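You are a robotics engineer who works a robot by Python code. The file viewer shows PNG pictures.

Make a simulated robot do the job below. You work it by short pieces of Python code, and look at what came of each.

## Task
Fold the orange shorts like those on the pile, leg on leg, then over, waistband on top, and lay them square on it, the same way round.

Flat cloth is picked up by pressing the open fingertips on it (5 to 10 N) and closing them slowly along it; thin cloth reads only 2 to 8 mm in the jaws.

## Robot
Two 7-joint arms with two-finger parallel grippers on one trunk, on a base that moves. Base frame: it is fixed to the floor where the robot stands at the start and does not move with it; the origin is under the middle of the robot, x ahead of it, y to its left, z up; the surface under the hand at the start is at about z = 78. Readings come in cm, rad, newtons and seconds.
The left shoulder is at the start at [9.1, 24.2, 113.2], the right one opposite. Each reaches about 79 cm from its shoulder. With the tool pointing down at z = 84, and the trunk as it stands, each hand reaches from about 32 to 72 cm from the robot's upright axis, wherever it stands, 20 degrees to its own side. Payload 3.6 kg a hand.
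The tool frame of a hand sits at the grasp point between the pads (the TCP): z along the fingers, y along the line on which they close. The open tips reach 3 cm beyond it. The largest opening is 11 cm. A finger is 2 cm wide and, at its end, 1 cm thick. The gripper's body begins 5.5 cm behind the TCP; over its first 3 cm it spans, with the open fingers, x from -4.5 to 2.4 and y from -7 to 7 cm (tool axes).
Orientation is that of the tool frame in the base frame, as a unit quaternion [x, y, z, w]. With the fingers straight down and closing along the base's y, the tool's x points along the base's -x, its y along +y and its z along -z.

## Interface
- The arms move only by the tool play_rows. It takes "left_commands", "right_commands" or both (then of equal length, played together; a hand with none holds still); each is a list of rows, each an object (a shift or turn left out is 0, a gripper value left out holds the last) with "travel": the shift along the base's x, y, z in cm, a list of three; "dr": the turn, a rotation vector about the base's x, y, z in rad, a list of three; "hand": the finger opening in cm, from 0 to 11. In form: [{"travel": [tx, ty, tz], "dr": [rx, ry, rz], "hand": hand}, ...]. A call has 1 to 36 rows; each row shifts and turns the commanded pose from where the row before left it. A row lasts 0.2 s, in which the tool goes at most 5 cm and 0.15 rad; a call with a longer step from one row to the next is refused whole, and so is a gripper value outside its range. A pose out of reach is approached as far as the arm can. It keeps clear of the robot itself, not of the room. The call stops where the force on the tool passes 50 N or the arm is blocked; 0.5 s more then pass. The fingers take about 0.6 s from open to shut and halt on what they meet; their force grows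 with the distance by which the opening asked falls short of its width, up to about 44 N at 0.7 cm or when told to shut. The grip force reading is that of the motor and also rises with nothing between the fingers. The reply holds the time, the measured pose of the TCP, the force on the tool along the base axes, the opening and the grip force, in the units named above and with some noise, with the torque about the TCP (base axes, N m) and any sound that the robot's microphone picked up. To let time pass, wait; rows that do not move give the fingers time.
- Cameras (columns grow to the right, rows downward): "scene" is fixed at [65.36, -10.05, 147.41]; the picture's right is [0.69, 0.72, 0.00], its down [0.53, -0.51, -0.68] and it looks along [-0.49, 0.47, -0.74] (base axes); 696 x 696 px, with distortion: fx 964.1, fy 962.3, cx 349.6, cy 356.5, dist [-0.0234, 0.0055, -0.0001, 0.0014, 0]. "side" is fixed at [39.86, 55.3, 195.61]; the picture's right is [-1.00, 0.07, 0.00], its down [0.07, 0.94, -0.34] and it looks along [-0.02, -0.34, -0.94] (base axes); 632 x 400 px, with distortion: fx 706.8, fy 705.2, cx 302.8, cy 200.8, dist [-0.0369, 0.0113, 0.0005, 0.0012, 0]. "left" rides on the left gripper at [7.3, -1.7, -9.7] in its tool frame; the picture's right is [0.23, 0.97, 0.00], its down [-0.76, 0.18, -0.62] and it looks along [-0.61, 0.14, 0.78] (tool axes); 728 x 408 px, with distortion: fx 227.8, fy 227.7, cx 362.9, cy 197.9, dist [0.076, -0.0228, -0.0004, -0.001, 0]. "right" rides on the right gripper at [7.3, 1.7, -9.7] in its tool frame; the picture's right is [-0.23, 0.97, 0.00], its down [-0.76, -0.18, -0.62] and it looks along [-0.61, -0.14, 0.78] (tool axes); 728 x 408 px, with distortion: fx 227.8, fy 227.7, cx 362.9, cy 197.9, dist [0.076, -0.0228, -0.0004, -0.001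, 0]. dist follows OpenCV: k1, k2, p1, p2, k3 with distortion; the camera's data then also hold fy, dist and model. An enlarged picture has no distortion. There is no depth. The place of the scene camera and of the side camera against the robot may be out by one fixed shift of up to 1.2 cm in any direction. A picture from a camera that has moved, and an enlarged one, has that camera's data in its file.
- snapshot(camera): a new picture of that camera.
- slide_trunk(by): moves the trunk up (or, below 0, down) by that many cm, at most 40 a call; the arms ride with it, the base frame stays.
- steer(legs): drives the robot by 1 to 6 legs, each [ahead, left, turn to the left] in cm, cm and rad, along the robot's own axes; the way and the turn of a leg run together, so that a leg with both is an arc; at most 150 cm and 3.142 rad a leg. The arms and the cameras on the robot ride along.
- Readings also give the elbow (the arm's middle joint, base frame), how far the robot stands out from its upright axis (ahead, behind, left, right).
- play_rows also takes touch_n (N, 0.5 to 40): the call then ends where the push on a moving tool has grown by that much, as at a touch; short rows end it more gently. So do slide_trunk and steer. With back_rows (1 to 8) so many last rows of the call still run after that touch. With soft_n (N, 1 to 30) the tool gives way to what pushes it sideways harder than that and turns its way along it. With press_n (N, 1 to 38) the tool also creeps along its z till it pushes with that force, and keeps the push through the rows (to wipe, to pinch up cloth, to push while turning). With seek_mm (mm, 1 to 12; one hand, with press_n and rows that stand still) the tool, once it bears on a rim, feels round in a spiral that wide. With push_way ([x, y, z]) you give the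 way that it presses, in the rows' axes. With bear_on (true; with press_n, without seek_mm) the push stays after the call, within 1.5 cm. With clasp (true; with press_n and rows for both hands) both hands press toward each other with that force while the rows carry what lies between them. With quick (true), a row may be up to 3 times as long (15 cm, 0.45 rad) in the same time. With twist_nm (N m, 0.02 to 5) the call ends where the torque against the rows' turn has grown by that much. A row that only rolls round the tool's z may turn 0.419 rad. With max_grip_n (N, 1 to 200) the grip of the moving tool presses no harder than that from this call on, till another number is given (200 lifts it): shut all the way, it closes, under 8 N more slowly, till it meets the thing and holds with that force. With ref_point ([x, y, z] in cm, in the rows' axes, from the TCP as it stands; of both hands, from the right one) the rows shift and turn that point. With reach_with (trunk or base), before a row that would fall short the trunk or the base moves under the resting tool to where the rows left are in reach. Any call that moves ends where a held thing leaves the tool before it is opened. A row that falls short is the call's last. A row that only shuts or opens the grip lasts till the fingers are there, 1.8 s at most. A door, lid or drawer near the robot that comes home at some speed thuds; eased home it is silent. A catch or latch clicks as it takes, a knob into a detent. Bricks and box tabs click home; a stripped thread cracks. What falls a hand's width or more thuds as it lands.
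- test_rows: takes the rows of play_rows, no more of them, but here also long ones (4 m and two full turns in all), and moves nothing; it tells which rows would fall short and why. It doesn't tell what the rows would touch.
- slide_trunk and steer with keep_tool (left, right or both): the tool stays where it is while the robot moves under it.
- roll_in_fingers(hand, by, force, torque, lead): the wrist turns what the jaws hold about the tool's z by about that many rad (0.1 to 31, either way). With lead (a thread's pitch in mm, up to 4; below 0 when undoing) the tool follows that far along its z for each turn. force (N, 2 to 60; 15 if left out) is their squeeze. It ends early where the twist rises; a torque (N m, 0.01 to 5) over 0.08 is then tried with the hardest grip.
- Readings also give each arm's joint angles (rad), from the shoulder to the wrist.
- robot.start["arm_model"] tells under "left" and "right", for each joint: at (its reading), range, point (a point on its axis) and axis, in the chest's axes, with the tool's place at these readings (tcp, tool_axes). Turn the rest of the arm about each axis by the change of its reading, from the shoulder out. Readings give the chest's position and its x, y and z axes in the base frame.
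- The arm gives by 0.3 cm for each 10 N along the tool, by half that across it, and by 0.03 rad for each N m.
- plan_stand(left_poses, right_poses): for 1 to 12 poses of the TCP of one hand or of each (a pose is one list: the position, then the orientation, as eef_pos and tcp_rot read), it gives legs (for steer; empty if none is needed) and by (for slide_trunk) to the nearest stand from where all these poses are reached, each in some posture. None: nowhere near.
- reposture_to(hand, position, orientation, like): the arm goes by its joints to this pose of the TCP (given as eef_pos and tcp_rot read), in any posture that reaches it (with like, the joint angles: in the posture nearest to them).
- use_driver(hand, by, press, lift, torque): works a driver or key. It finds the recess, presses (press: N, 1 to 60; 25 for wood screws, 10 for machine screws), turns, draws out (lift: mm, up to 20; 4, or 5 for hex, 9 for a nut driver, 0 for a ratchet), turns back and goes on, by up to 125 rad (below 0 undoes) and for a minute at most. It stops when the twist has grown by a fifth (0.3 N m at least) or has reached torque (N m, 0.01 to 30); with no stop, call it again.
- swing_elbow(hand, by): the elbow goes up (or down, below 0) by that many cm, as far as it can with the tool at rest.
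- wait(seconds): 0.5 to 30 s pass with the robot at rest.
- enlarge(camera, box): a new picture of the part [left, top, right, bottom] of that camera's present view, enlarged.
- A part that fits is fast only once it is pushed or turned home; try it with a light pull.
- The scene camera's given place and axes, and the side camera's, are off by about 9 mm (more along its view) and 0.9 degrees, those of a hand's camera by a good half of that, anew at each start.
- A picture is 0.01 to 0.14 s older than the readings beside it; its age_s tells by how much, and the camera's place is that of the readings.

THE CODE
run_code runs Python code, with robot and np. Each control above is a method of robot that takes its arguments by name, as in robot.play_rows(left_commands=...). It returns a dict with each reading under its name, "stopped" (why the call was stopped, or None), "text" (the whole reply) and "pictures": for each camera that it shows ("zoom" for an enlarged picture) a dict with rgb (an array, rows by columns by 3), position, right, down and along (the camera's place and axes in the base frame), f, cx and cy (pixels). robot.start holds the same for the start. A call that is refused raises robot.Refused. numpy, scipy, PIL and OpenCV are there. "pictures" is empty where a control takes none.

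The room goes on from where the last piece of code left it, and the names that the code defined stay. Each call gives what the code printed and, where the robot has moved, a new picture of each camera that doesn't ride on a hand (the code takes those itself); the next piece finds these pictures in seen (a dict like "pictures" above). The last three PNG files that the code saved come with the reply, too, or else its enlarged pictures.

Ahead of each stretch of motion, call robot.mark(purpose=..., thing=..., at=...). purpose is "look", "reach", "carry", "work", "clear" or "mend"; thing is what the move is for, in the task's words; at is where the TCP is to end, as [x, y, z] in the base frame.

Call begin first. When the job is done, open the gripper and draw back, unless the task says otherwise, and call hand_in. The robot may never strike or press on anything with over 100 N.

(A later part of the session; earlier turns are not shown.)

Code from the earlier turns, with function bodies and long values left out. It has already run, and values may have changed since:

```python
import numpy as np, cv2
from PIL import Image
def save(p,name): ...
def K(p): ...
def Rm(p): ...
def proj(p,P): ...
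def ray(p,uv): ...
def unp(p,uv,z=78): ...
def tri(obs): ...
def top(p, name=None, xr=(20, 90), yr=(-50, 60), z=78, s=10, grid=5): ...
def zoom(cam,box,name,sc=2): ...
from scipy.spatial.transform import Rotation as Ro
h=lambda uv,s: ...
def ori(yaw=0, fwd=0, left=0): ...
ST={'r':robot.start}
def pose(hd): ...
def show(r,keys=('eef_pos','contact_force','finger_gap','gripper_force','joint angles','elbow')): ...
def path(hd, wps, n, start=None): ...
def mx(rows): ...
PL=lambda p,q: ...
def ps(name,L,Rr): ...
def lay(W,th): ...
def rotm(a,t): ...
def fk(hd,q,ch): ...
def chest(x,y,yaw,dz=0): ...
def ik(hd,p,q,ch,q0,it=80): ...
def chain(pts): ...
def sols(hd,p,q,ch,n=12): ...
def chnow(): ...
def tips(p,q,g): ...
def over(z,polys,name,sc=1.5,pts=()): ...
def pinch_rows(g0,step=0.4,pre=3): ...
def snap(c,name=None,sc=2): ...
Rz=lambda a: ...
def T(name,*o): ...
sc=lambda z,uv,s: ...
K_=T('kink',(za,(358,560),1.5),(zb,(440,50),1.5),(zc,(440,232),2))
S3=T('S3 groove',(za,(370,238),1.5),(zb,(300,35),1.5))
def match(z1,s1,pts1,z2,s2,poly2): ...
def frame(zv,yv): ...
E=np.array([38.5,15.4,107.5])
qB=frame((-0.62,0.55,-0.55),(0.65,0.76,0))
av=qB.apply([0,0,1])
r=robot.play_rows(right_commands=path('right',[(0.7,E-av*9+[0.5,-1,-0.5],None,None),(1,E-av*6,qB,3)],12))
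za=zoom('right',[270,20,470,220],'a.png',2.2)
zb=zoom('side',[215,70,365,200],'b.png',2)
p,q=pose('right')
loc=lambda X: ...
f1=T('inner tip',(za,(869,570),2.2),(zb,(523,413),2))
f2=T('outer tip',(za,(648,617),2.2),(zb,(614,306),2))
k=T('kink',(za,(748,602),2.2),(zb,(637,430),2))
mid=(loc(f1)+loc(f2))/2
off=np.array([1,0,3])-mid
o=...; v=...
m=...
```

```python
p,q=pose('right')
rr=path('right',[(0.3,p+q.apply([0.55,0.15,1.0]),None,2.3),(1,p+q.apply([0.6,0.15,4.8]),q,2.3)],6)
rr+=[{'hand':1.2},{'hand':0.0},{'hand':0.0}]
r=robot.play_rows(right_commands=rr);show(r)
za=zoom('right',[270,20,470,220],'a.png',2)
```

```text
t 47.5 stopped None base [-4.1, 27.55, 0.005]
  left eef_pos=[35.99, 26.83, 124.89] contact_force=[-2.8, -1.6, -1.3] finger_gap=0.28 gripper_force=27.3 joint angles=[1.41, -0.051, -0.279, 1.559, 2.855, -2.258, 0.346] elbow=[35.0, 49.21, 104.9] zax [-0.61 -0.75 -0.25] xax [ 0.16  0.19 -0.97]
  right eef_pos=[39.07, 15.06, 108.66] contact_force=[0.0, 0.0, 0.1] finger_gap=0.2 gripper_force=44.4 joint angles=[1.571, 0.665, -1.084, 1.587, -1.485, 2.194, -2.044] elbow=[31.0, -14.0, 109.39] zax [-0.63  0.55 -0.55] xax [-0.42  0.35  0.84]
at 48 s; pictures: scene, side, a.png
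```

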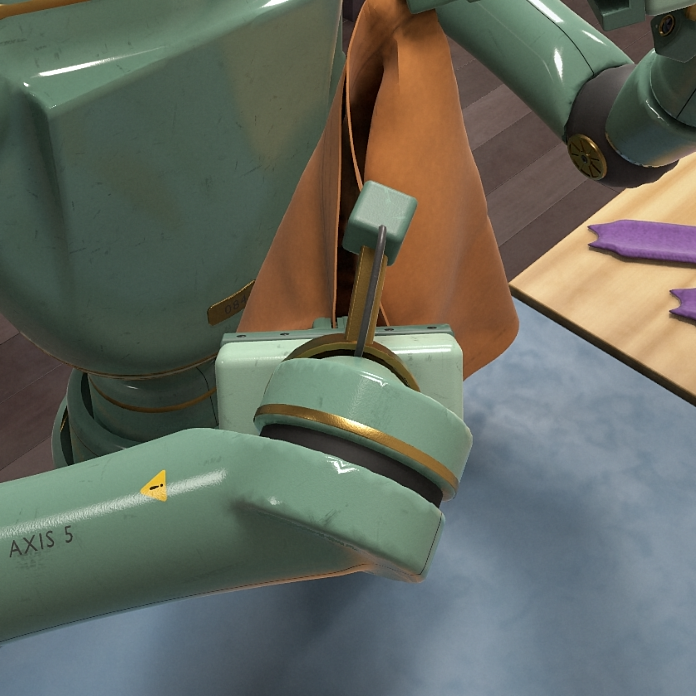

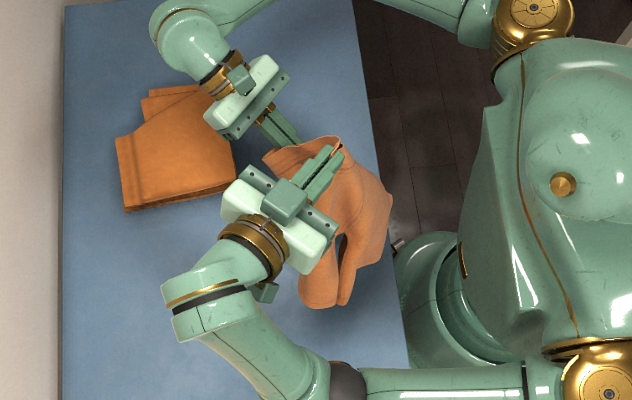

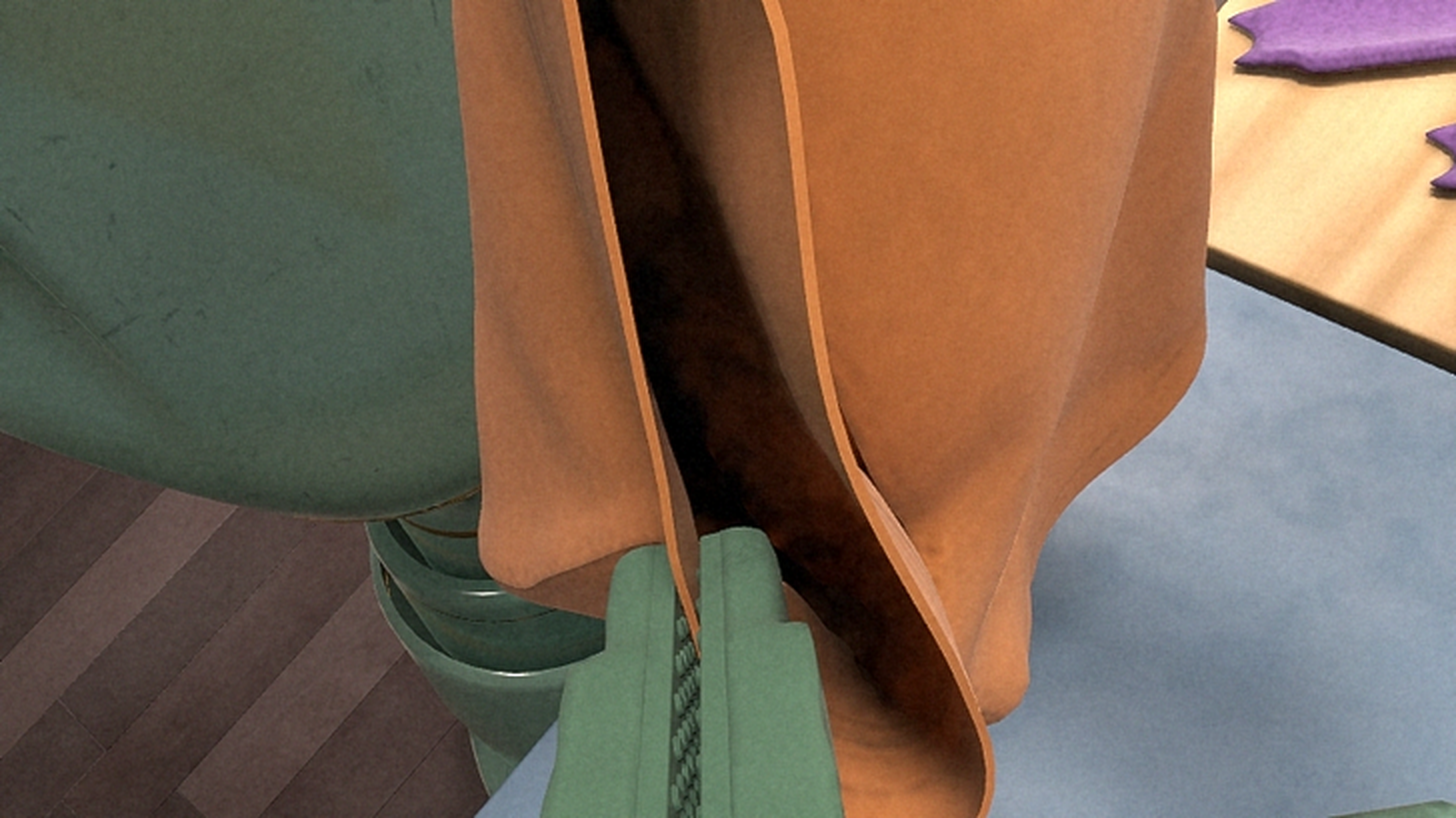

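```python
n=20
rr=path('right',[(0.5,(41,12.5,117),None,None),(1,(42,12,125),ori(0,28),None)],n)
rl=path('left',[(0.5,(39,30,118),None,None),(1,(41,28,112),ori(-50,0,-55),None)],n)
print(mx(rl),mx(rr));print(robot.test_rows(left_commands=rl,right_commands=rr)['text'])
def tipdist(rl,rr):
    (pl_,ql),(pr_,qr)=pose('left'),pose('right');o=[]
    for a,b in zip(rl,rr):
        pl_=pl_+a.get('travel',[0,0,0]);ql=Ro.from_rotvec(a.get('dr',[0,0,0]))*ql;pr_=pr_+b.get('travel',[0,0,0]);qr=Ro.from_rotvec(b.get('dr',[0,0,0]))*qr
        o.append(np.linalg.norm(pl_+ql.apply([0,0,3])-pr_-qr.apply([0,0,2])))
    return np.array(o)
print(tipdist(rl,rr))
```

```text
(np.float64(0.92), np.float64(0.075)) (np.float64(1.05), np.float64(0.1))
every row is in reach
[18.43 17.86 17.26 16.67 16.13 15.67 15.3  15.03 14.86 14.75 14.76 14.95 15.29 15.74 16.27 16.83 17.4  17.94 18.43 18.84]
at 48 s; pictures: scene, side
```

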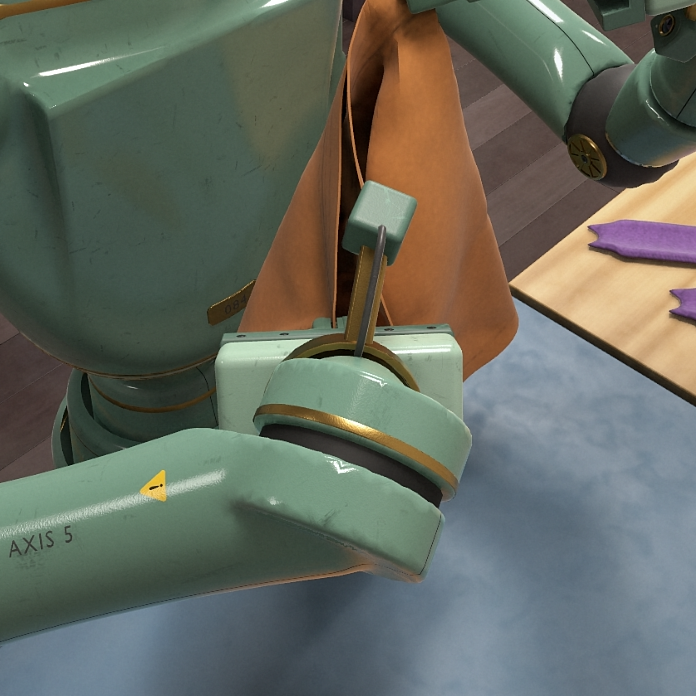

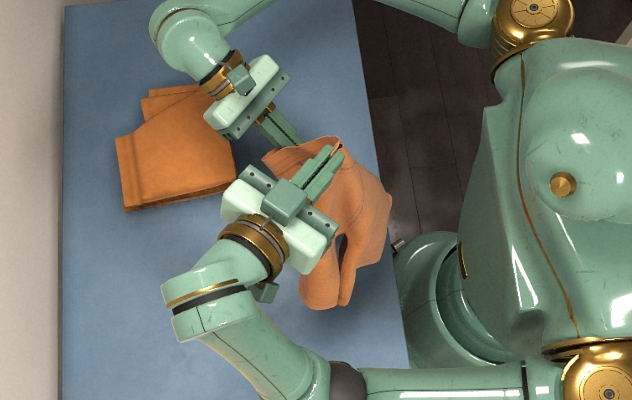

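```python
robot.mark(purpose='work',thing='orange shorts (hang them from the side seam)',at=[42,12,125])
r=robot.play_rows(left_commands=rl,right_commands=rr);show(r)
pl=snap('left','a.png',1.5);pr=snap('right','b.png',1.5)
zb=zoom('side',[170,50,370,300],'c.png',2)
```

```text
t 52.6 stopped None base [-4.1, 27.55, 0.005]
  left eef_pos=[41.03, 28.12, 112.09] contact_force=[-1.6, 0.0, 0.4] finger_gap=0.28 gripper_force=26.7 joint angles=[1.239, 0.29, -0.511, 1.958, 2.178, -1.943, 1.119] elbow=[32.29, 59.09, 100.11] zax [-0.01 -0.82 -0.57] xax [-0.64  0.44 -0.62]
  right eef_pos=[42.06, 11.99, 124.95] contact_force=[0.1, 0.6, -1.0] finger_gap=0.2 gripper_force=44.3 joint angles=[2.436, 0.651, -1.41, 1.841, -2.161, 2.246, -2.716] elbow=[25.71, -13.41, 130.01] zax [ 0.47  0.   -0.88] xax [-0.88  0.   -0.47]
at 54 s; pictures: scene, side, a.png, b.png, c.png
```

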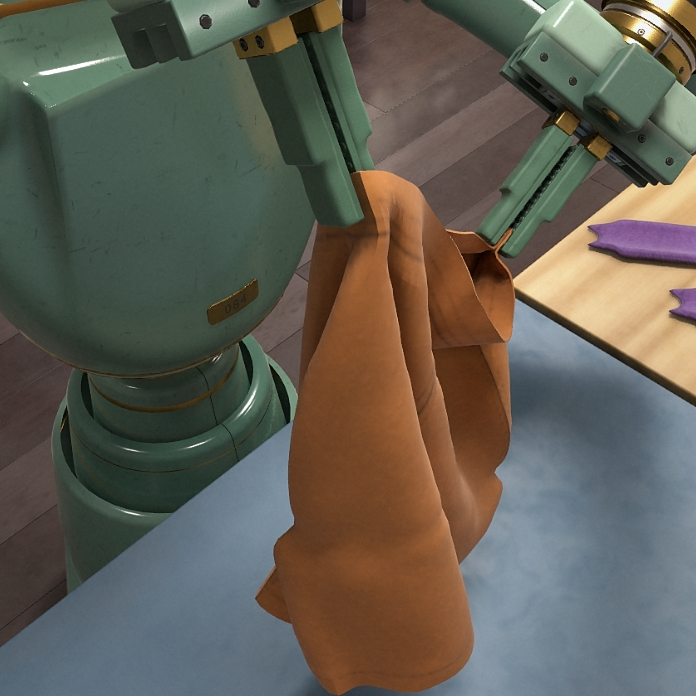

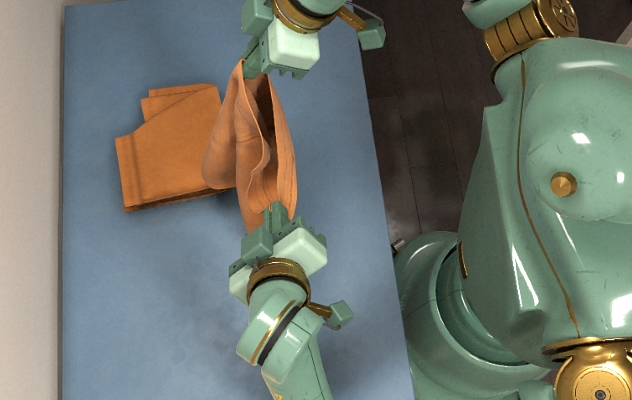

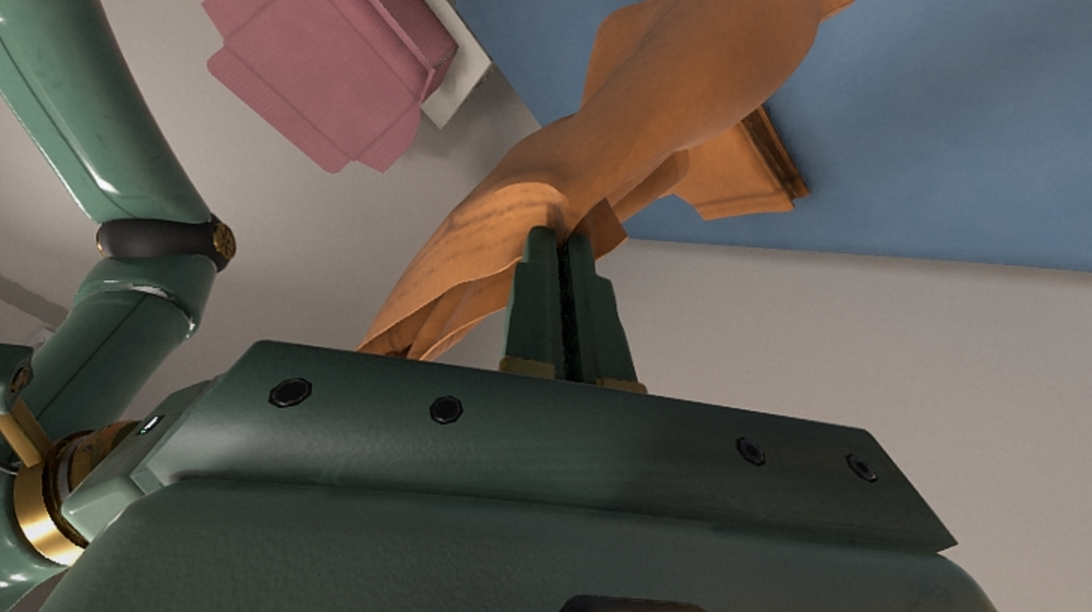

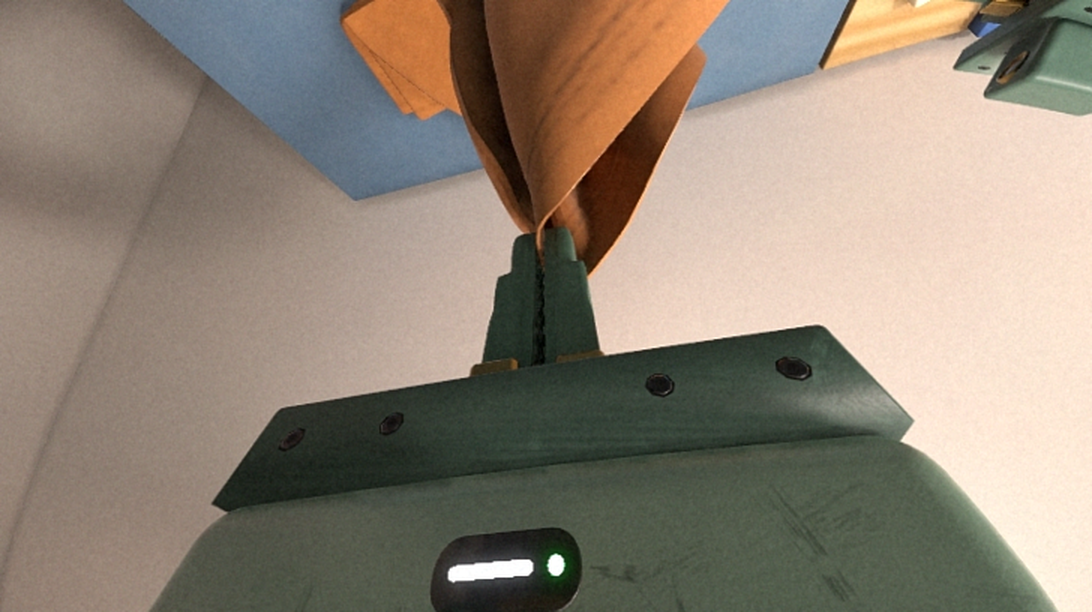

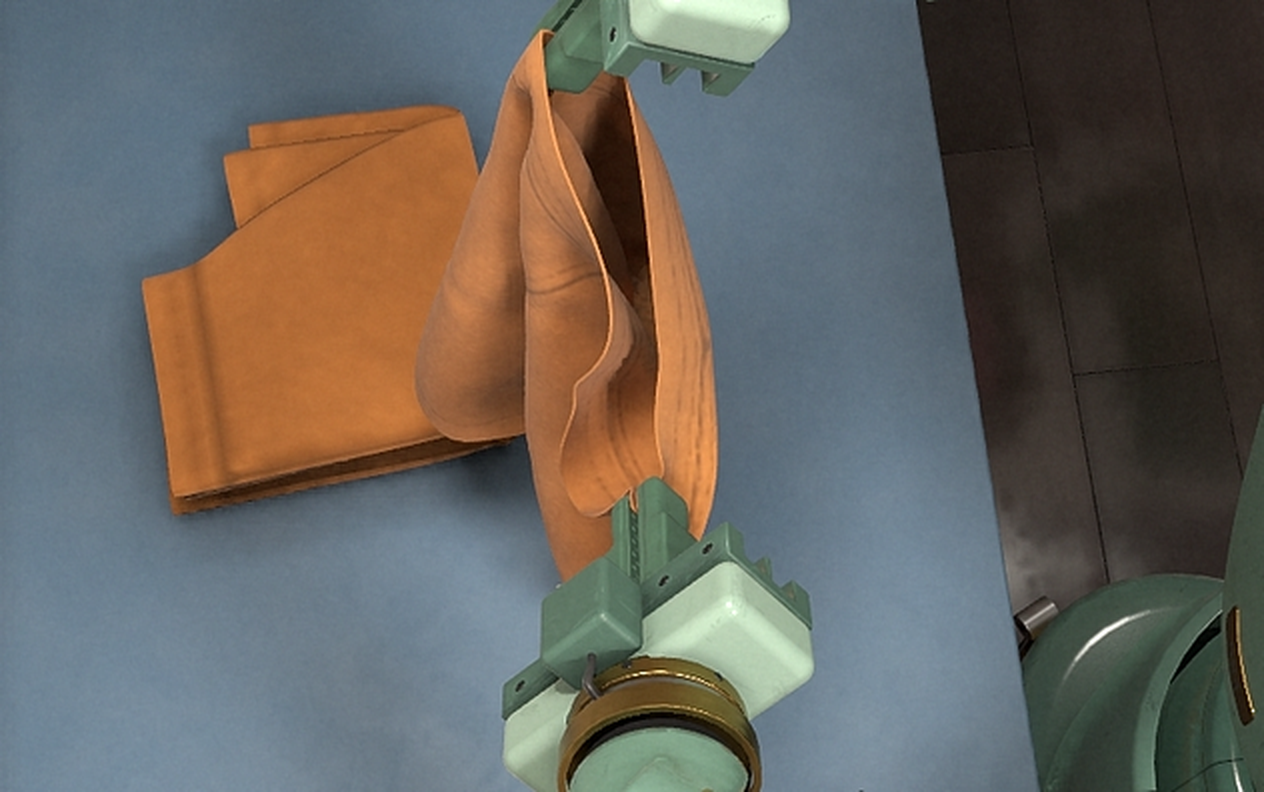

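```python
robot.mark(purpose='reach',thing='orange shorts (waistband at the other side seam)',at=[43,25,105])
rl=[{'hand':1.5},{'hand':2.6}]+path('left',[(0.35,(41.5,31,112.5),None,None),(1,(43,34,111),ori(0,0,-55),None)],9)
t=robot.test_rows(left_commands=rl)['text'];print(t,mx(rl[2:]))
if 'every' in t:
    r=robot.play_rows(left_commands=rl);show(r)
    pl=snap('left','a.png',1.5)
    zb=zoom('side',[170,50,370,300],'c.png',2)
```

```text
every row is in reach (np.float64(0.97), np.float64(0.121))
t 56.4 stopped None base [-4.1, 27.55, 0.005]
  left eef_pos=[43.03, 34.03, 110.95] contact_force=[-1.6, 0.3, 0.3] finger_gap=2.58 gripper_force=0.0 joint angles=[1.26, 0.539, -0.567, 1.927, 2.29, -1.782, 1.756] elbow=[30.1, 66.18, 102.0] zax [-0.   -0.82 -0.57] xax [-1.    0.01 -0.01]
  right eef_pos=[42.06, 12.01, 124.98] contact_force=[0.0, 0.5, -1.1] finger_gap=0.2 gripper_force=43.7 joint angles=[2.419, 0.648, -1.388, 1.841, -2.187, 2.271, -2.73] elbow=[26.0, -13.3, 129.81] zax [ 0.47  0.   -0.88] xax [-0.88  0.   -0.47]
at 57 s; pictures: scene, side, a.png, c.png
```

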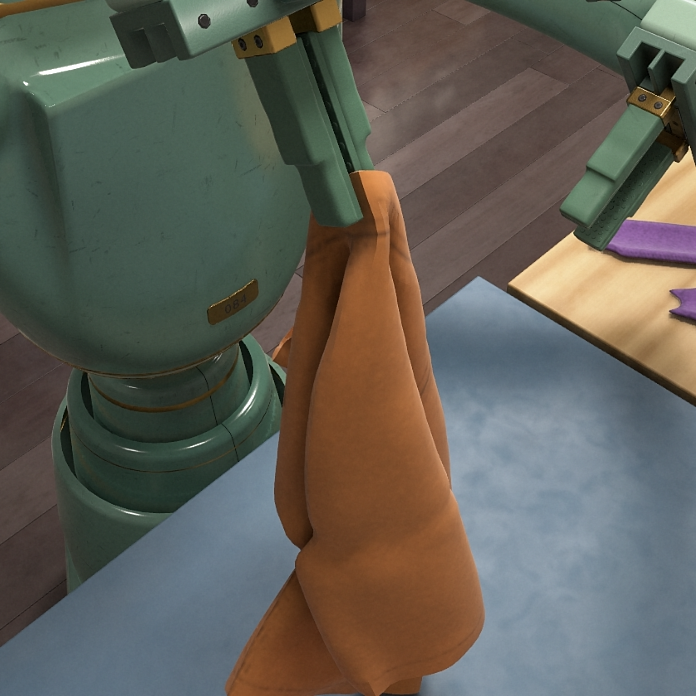

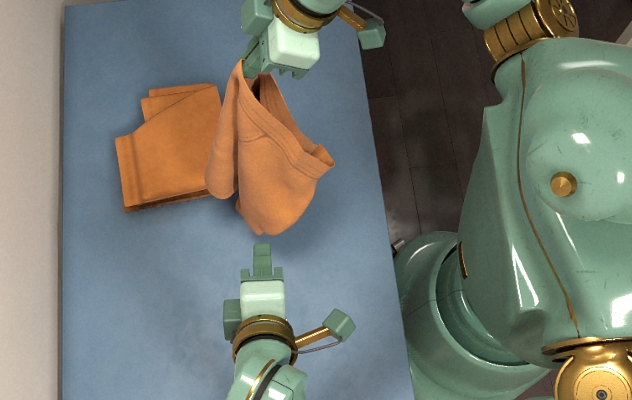

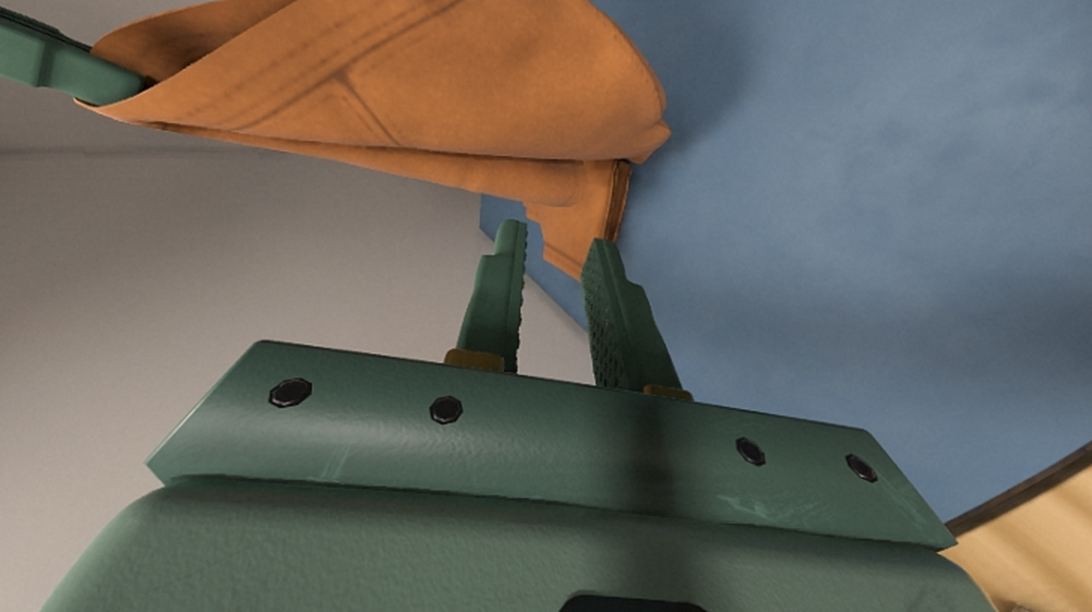

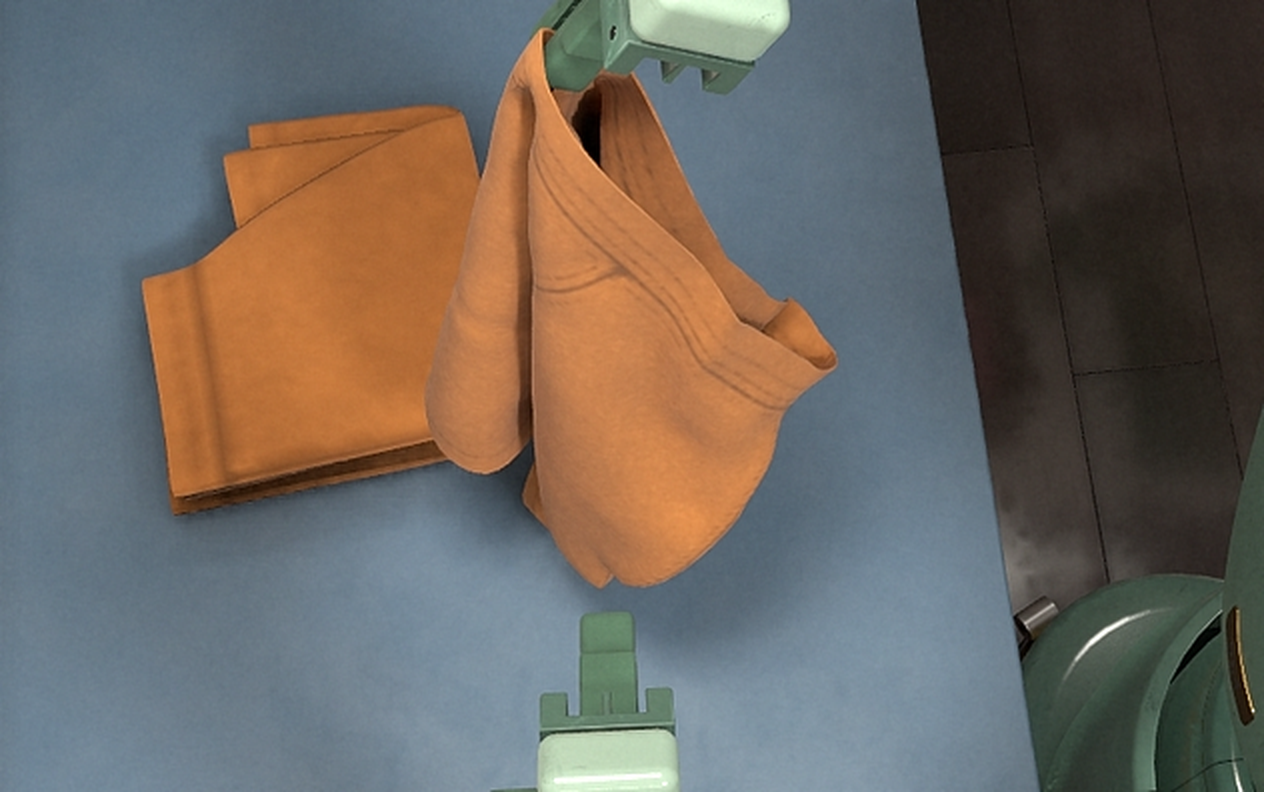

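```python
for yw,fw in [(-80,8),(-80,15),(-80,22)]:
    rr=path('right',[(1,(44,12,124),ori(yw,fw),None)],18)
    t=robot.test_rows(right_commands=rr)['text'];print(yw,fw,mx(rr),t[:200])
    if 'every' in t:
        r=robot.play_rows(right_commands=rr);show(r)
        pl=snap('left','a.png',1.5);pr=snap('right','b.png',1.5)
        zb=zoom('side',[170,50,370,300],'c.png',2)
        break
```

```text
-80 8 (np.float64(0.15), np.float64(0.099)) every row is in reach
t 64.6 stopped None base [-4.1, 27.55, 0.005]
  left eef_pos=[42.98, 34.04, 110.98] contact_force=[-1.9, 0.1, 0.3] finger_gap=2.58 gripper_force=0.1 joint angles=[1.26, 0.541, -0.567, 1.929, 2.29, -1.782, 1.758] elbow=[30.1, 66.18, 102.0] zax [-0.   -0.82 -0.57] xax [-1.    0.01 -0.01]
  right eef_pos=[43.98, 12.09, 124.08] contact_force=[0.2, 0.3, -1.2] finger_gap=0.18 gripper_force=44.4 joint angles=[2.363, 0.529, -1.433, 1.515, -2.194, 2.538, -1.676] elbow=[28.4, -10.01, 129.52] zax [ 0.14 -0.01 -0.99] xax [-0.18  0.98 -0.03]
at 66 s; pictures: scene, side, a.png, b.png, c.png
```

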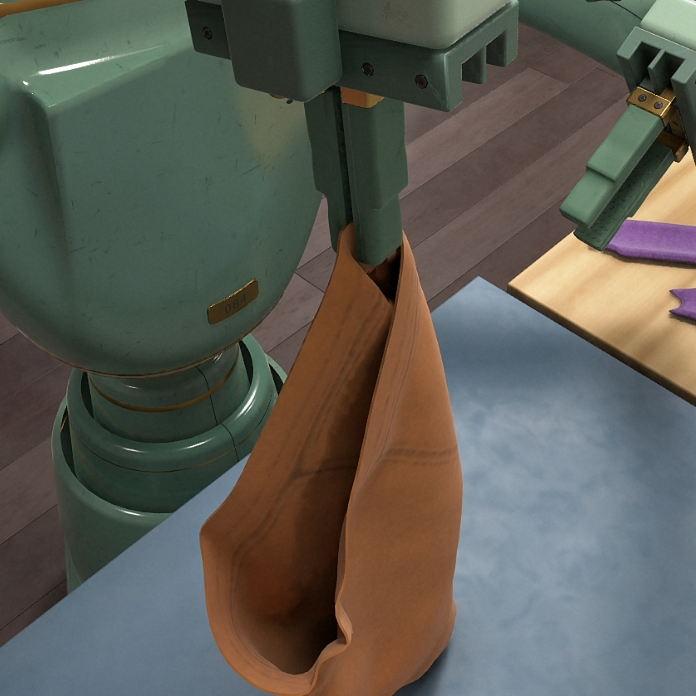

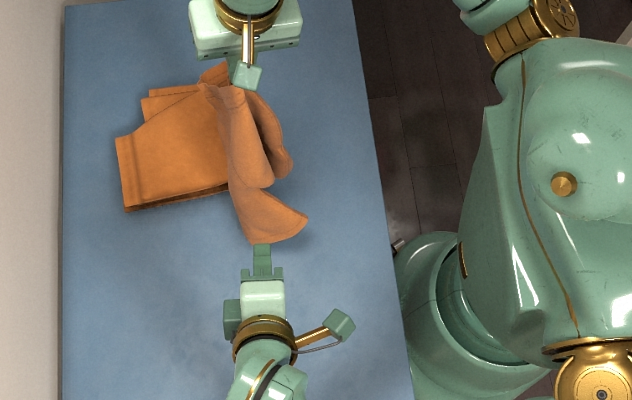

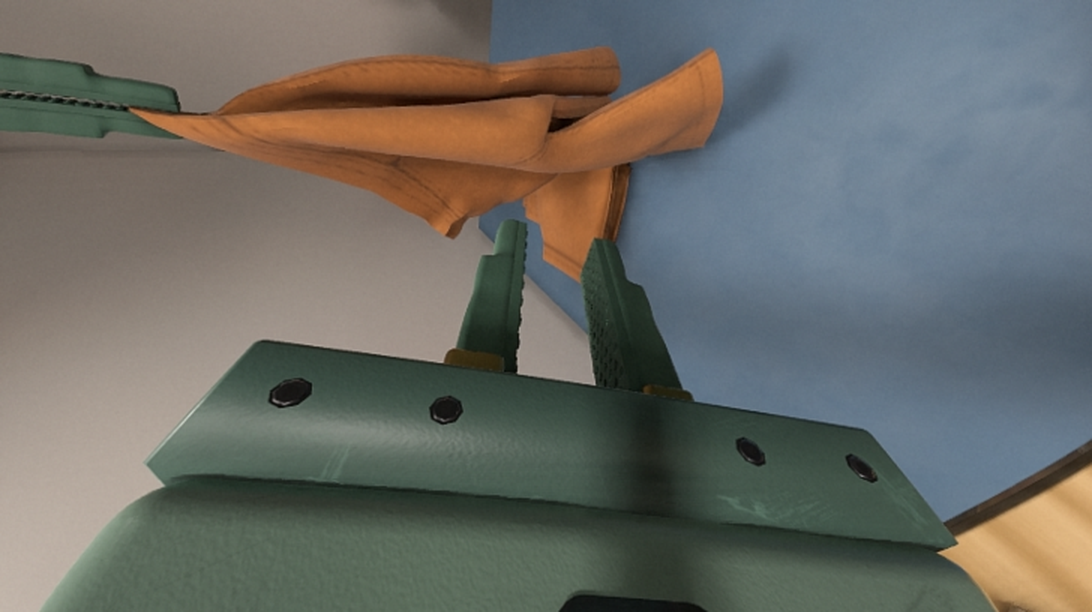

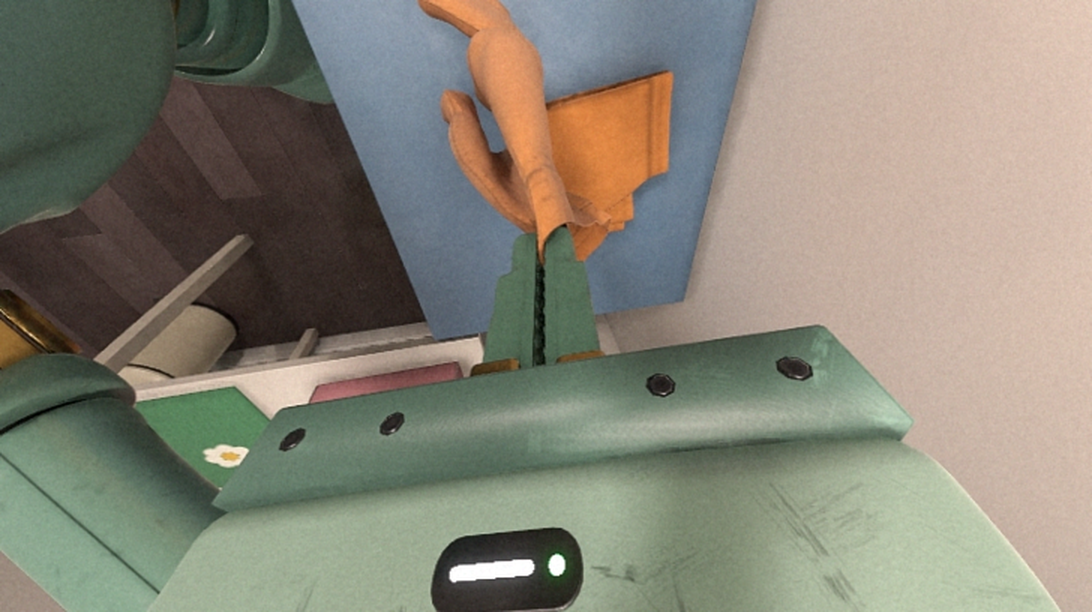

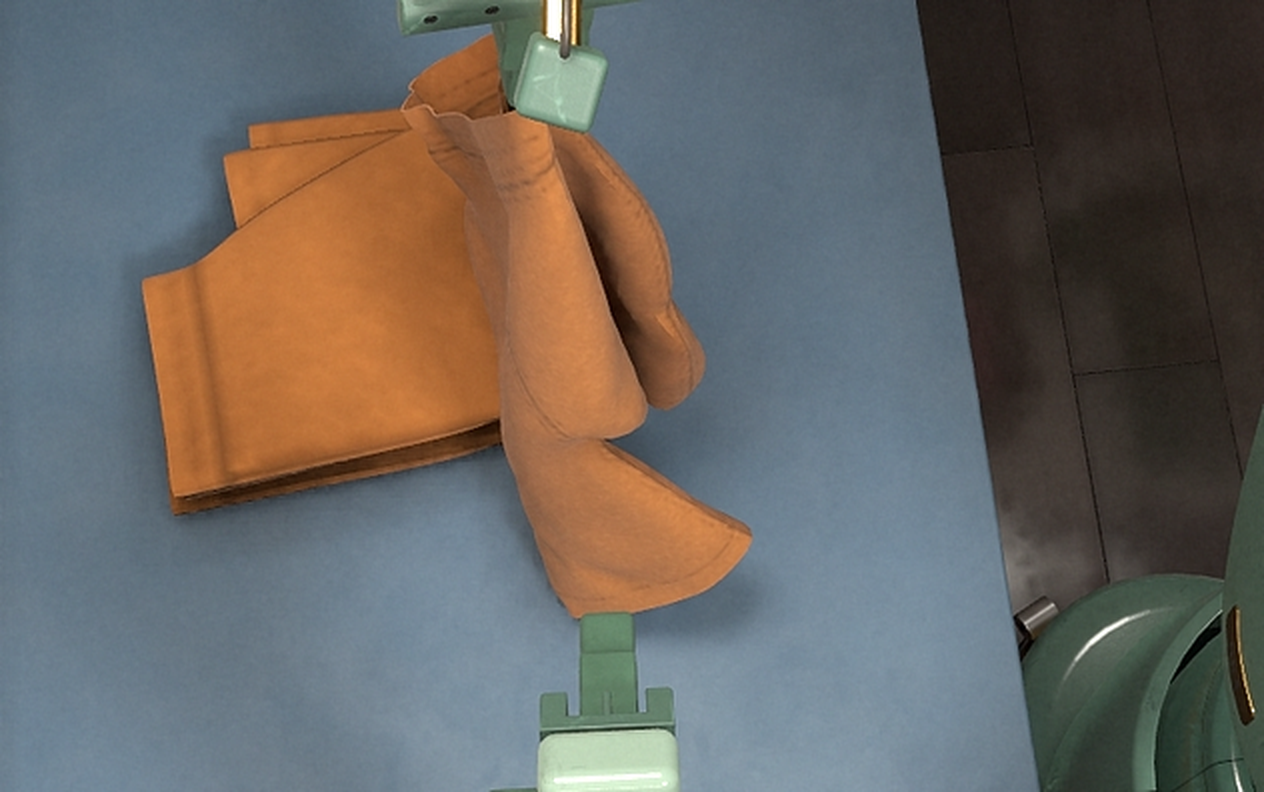

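```python
def tilt(yaw,lean,roll=0):
    # fingers lean by `lean` deg toward heading `yaw`; closing line first along y, rolled by `roll`
    return Rz(yaw)*ori(roll,lean)
n=20
qL=Rz(50)*ori(0,0,-48)
rl=path('left',[(1,(38,43,113),qL,None)],n)
print(qL.apply([0,0,1]),qL.apply([1,0,0]),robot.test_rows(left_commands=rl)['text'][:200])
for pos in [(50,20,128)]:
  for yw,ln in [(-30,35),(-40,35),(-30,45),(-45,45),(-20,40)]:
    rr=path('right',[(1,pos,tilt(yw,ln),None)],n)
    print(pos,yw,ln,mx(rr),robot.test_rows(right_commands=rr)['text'][:200])
```

```text
[ 0.57 -0.48 -0.67] [-0.64 -0.77  0.  ] every row is in reach
(50, 20, 128) -30 35 (np.float64(0.67), np.float64(0.063)) every row is in reach
(50, 20, 128) -40 35 (np.float64(0.67), np.float64(0.054)) every row is in reach
(50, 20, 128) -30 45 (np.float64(0.67), np.float64(0.069)) every row is in reach
(50, 20, 128) -45 45 (np.float64(0.67), np.float64(0.058)) every row is in reach
(50, 20, 128) -20 40 (np.float64(0.67), np.float64(0.074)) every row is in reach
at 69 s; pictures: scene, side
```

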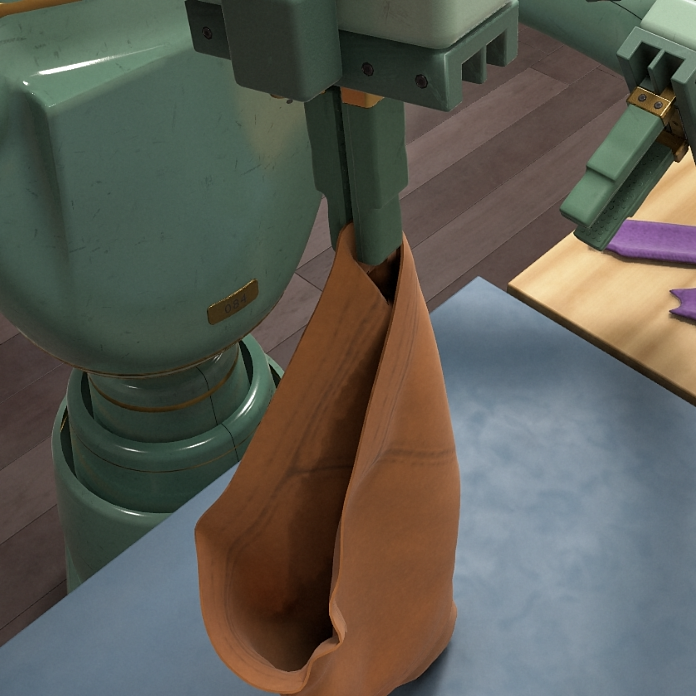

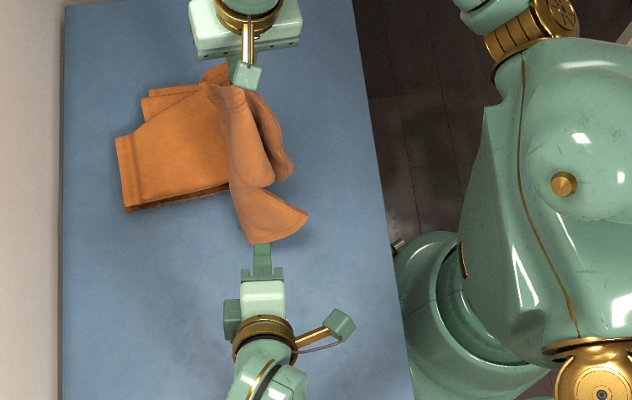

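```python
ims=[]
for i in range(6):
    r=robot.wait(seconds=0.7)
    a=snap('side')['rgb'][40:270,160:360];b=cv2.resize(snap('scene')['rgb'][200:696,120:551],(200,230))
    ims.append(np.vstack([a,b]));print(r['time'],end=' ')
ST['r']=r
Image.fromarray(np.hstack(ims)).save('a.png')
```

```text
69.6 70.4 71.1 71.8 72.5 73.2
at 73 s; pictures: scene, side, a.png
```

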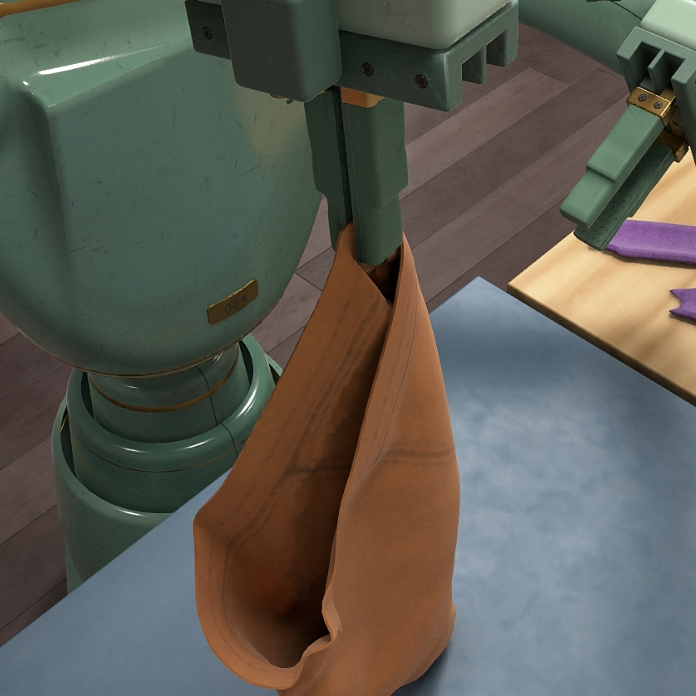

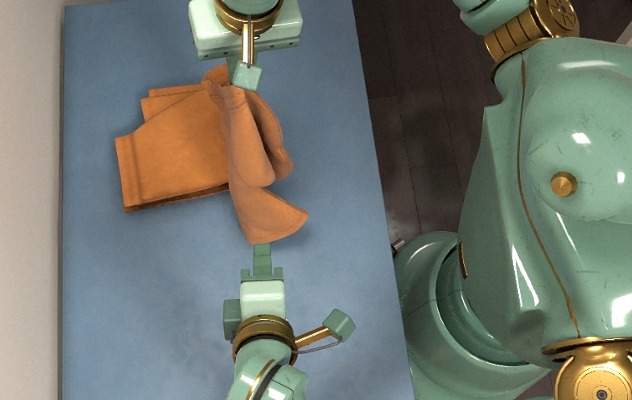

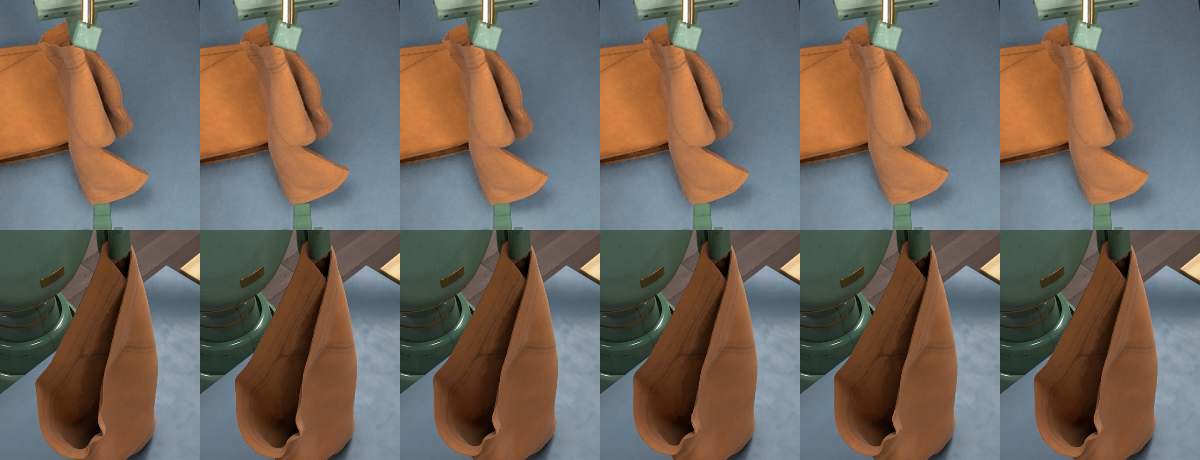

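```python
n=18
rl=path('left',[(1,(38,43,113),qL,None)],n)
rr=path('right',[(0.3,(45.5,14,126.5),None,None),(1,(50,20,128),tilt(-35,45),None)],n)
t=robot.test_rows(left_commands=rl,right_commands=rr)['text'];print(t)
if 'every' in t:
    robot.mark(purpose='mend',thing='orange shorts (turn the waist opening toward the left hand)',at=[50,20,128])
    r=robot.play_rows(left_commands=rl,right_commands=rr);show(r)
    ims=[]
    for i in range(6):
        r=robot.wait(seconds=0.6)
        a=snap('side')['rgb'][60:290,120:320];b=cv2.resize(snap('scene')['rgb'][100:696,265:696],(200,276))
        ims.append(np.vstack([a,b]))
    ST['r']=r
    Image.fromarray(np.hstack(ims)).save('a.png')
    pl=snap('left','b.png',1.5)
```

```text
every row is in reach
t 77.4 stopped None base [-4.1, 27.55, 0.005]
  left eef_pos=[38.0, 42.91, 112.98] contact_force=[0.2, 1.8, -0.2] finger_gap=2.58 gripper_force=0.1 joint angles=[1.482, 0.962, -0.665, 2.466, 1.99, -1.799, 2.847] elbow=[24.0, 76.1, 110.0] zax [ 0.57 -0.48 -0.67] xax [-0.64 -0.77  0.  ]
  right eef_pos=[49.94, 19.9, 127.95] contact_force=[0.3, -0.1, -1.1] finger_gap=0.18 gripper_force=44.6 joint angles=[2.613, 0.126, -1.789, 1.354, -2.346, 2.271, -2.307] elbow=[26.3, 2.11, 136.2] zax [ 0.58 -0.41 -0.71] xax [-0.58  0.41 -0.7 ]
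at 82 s; pictures: scene, side, a.png, b.png
```

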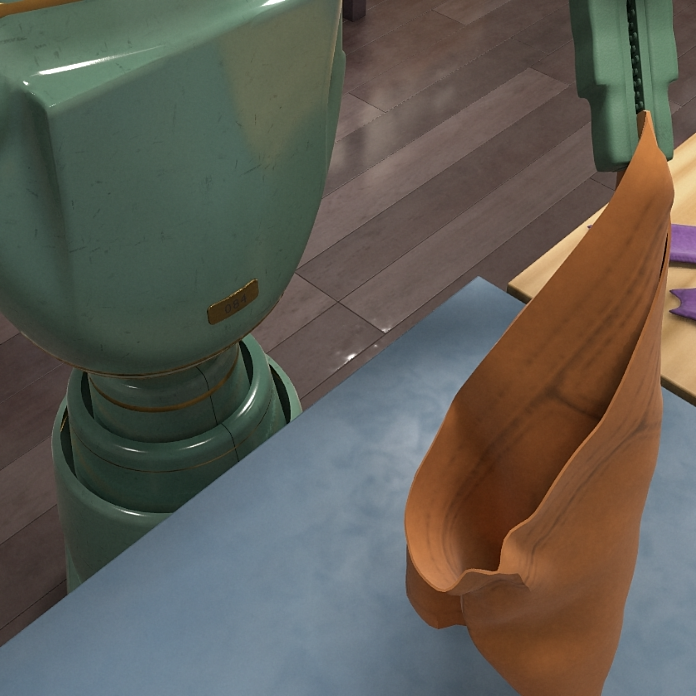

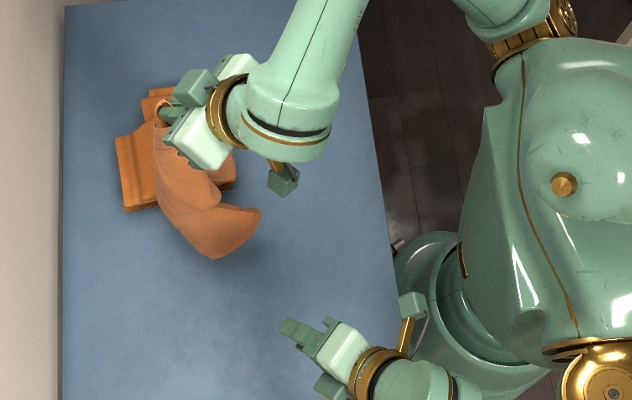

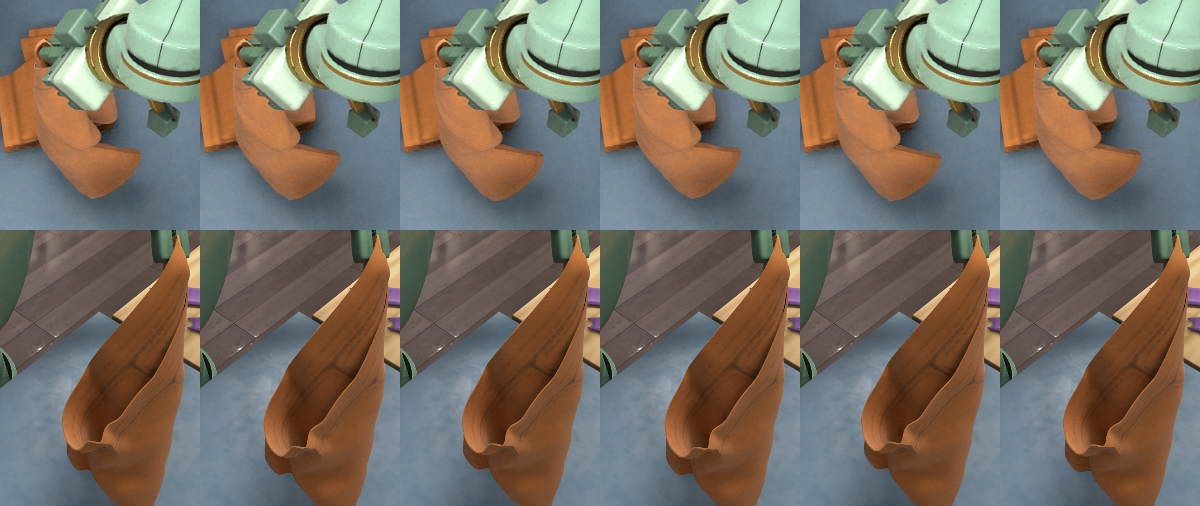

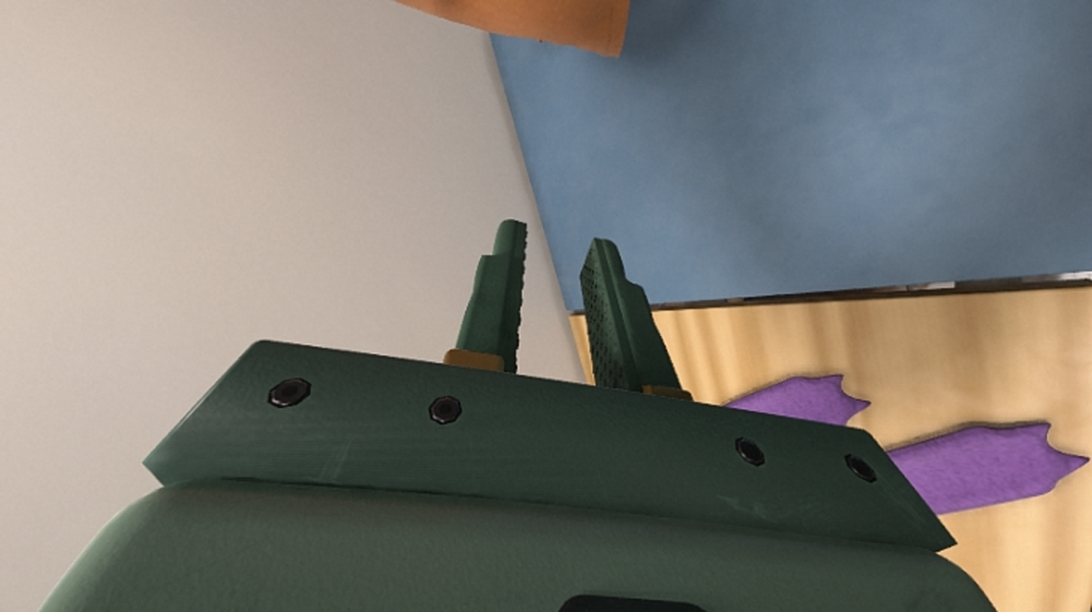

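```python
for pm,lm,rm_,pe,le,re in [((45,22,127),10,30,(48,20,128),45,30),((42,24,127),10,40,(46,20,128),45,35),((40,26,127),5,45,(46,20,128),45,35),((42,24,127),12,35,(46,20,128),45,25)]:
    r1=path('right',[(1,pm,tilt(-45,lm,rm_),None)],12)
    r2=path('right',[(1,pe,tilt(-45,le,re),None)],12,start=(np.array(pm,float),tilt(-45,lm,rm_)))
    print(pm,lm,rm_,robot.test_rows(right_commands=r1+r2)['text'][:260])
```

```text
(45, 22, 127) 10 30 every row is in reach
(42, 24, 127) 10 40 every row is in reach
(40, 26, 127) 5 45 every row is in reach
(42, 24, 127) 12 35 every row is in reach
at 82 s; pictures: scene, side
```

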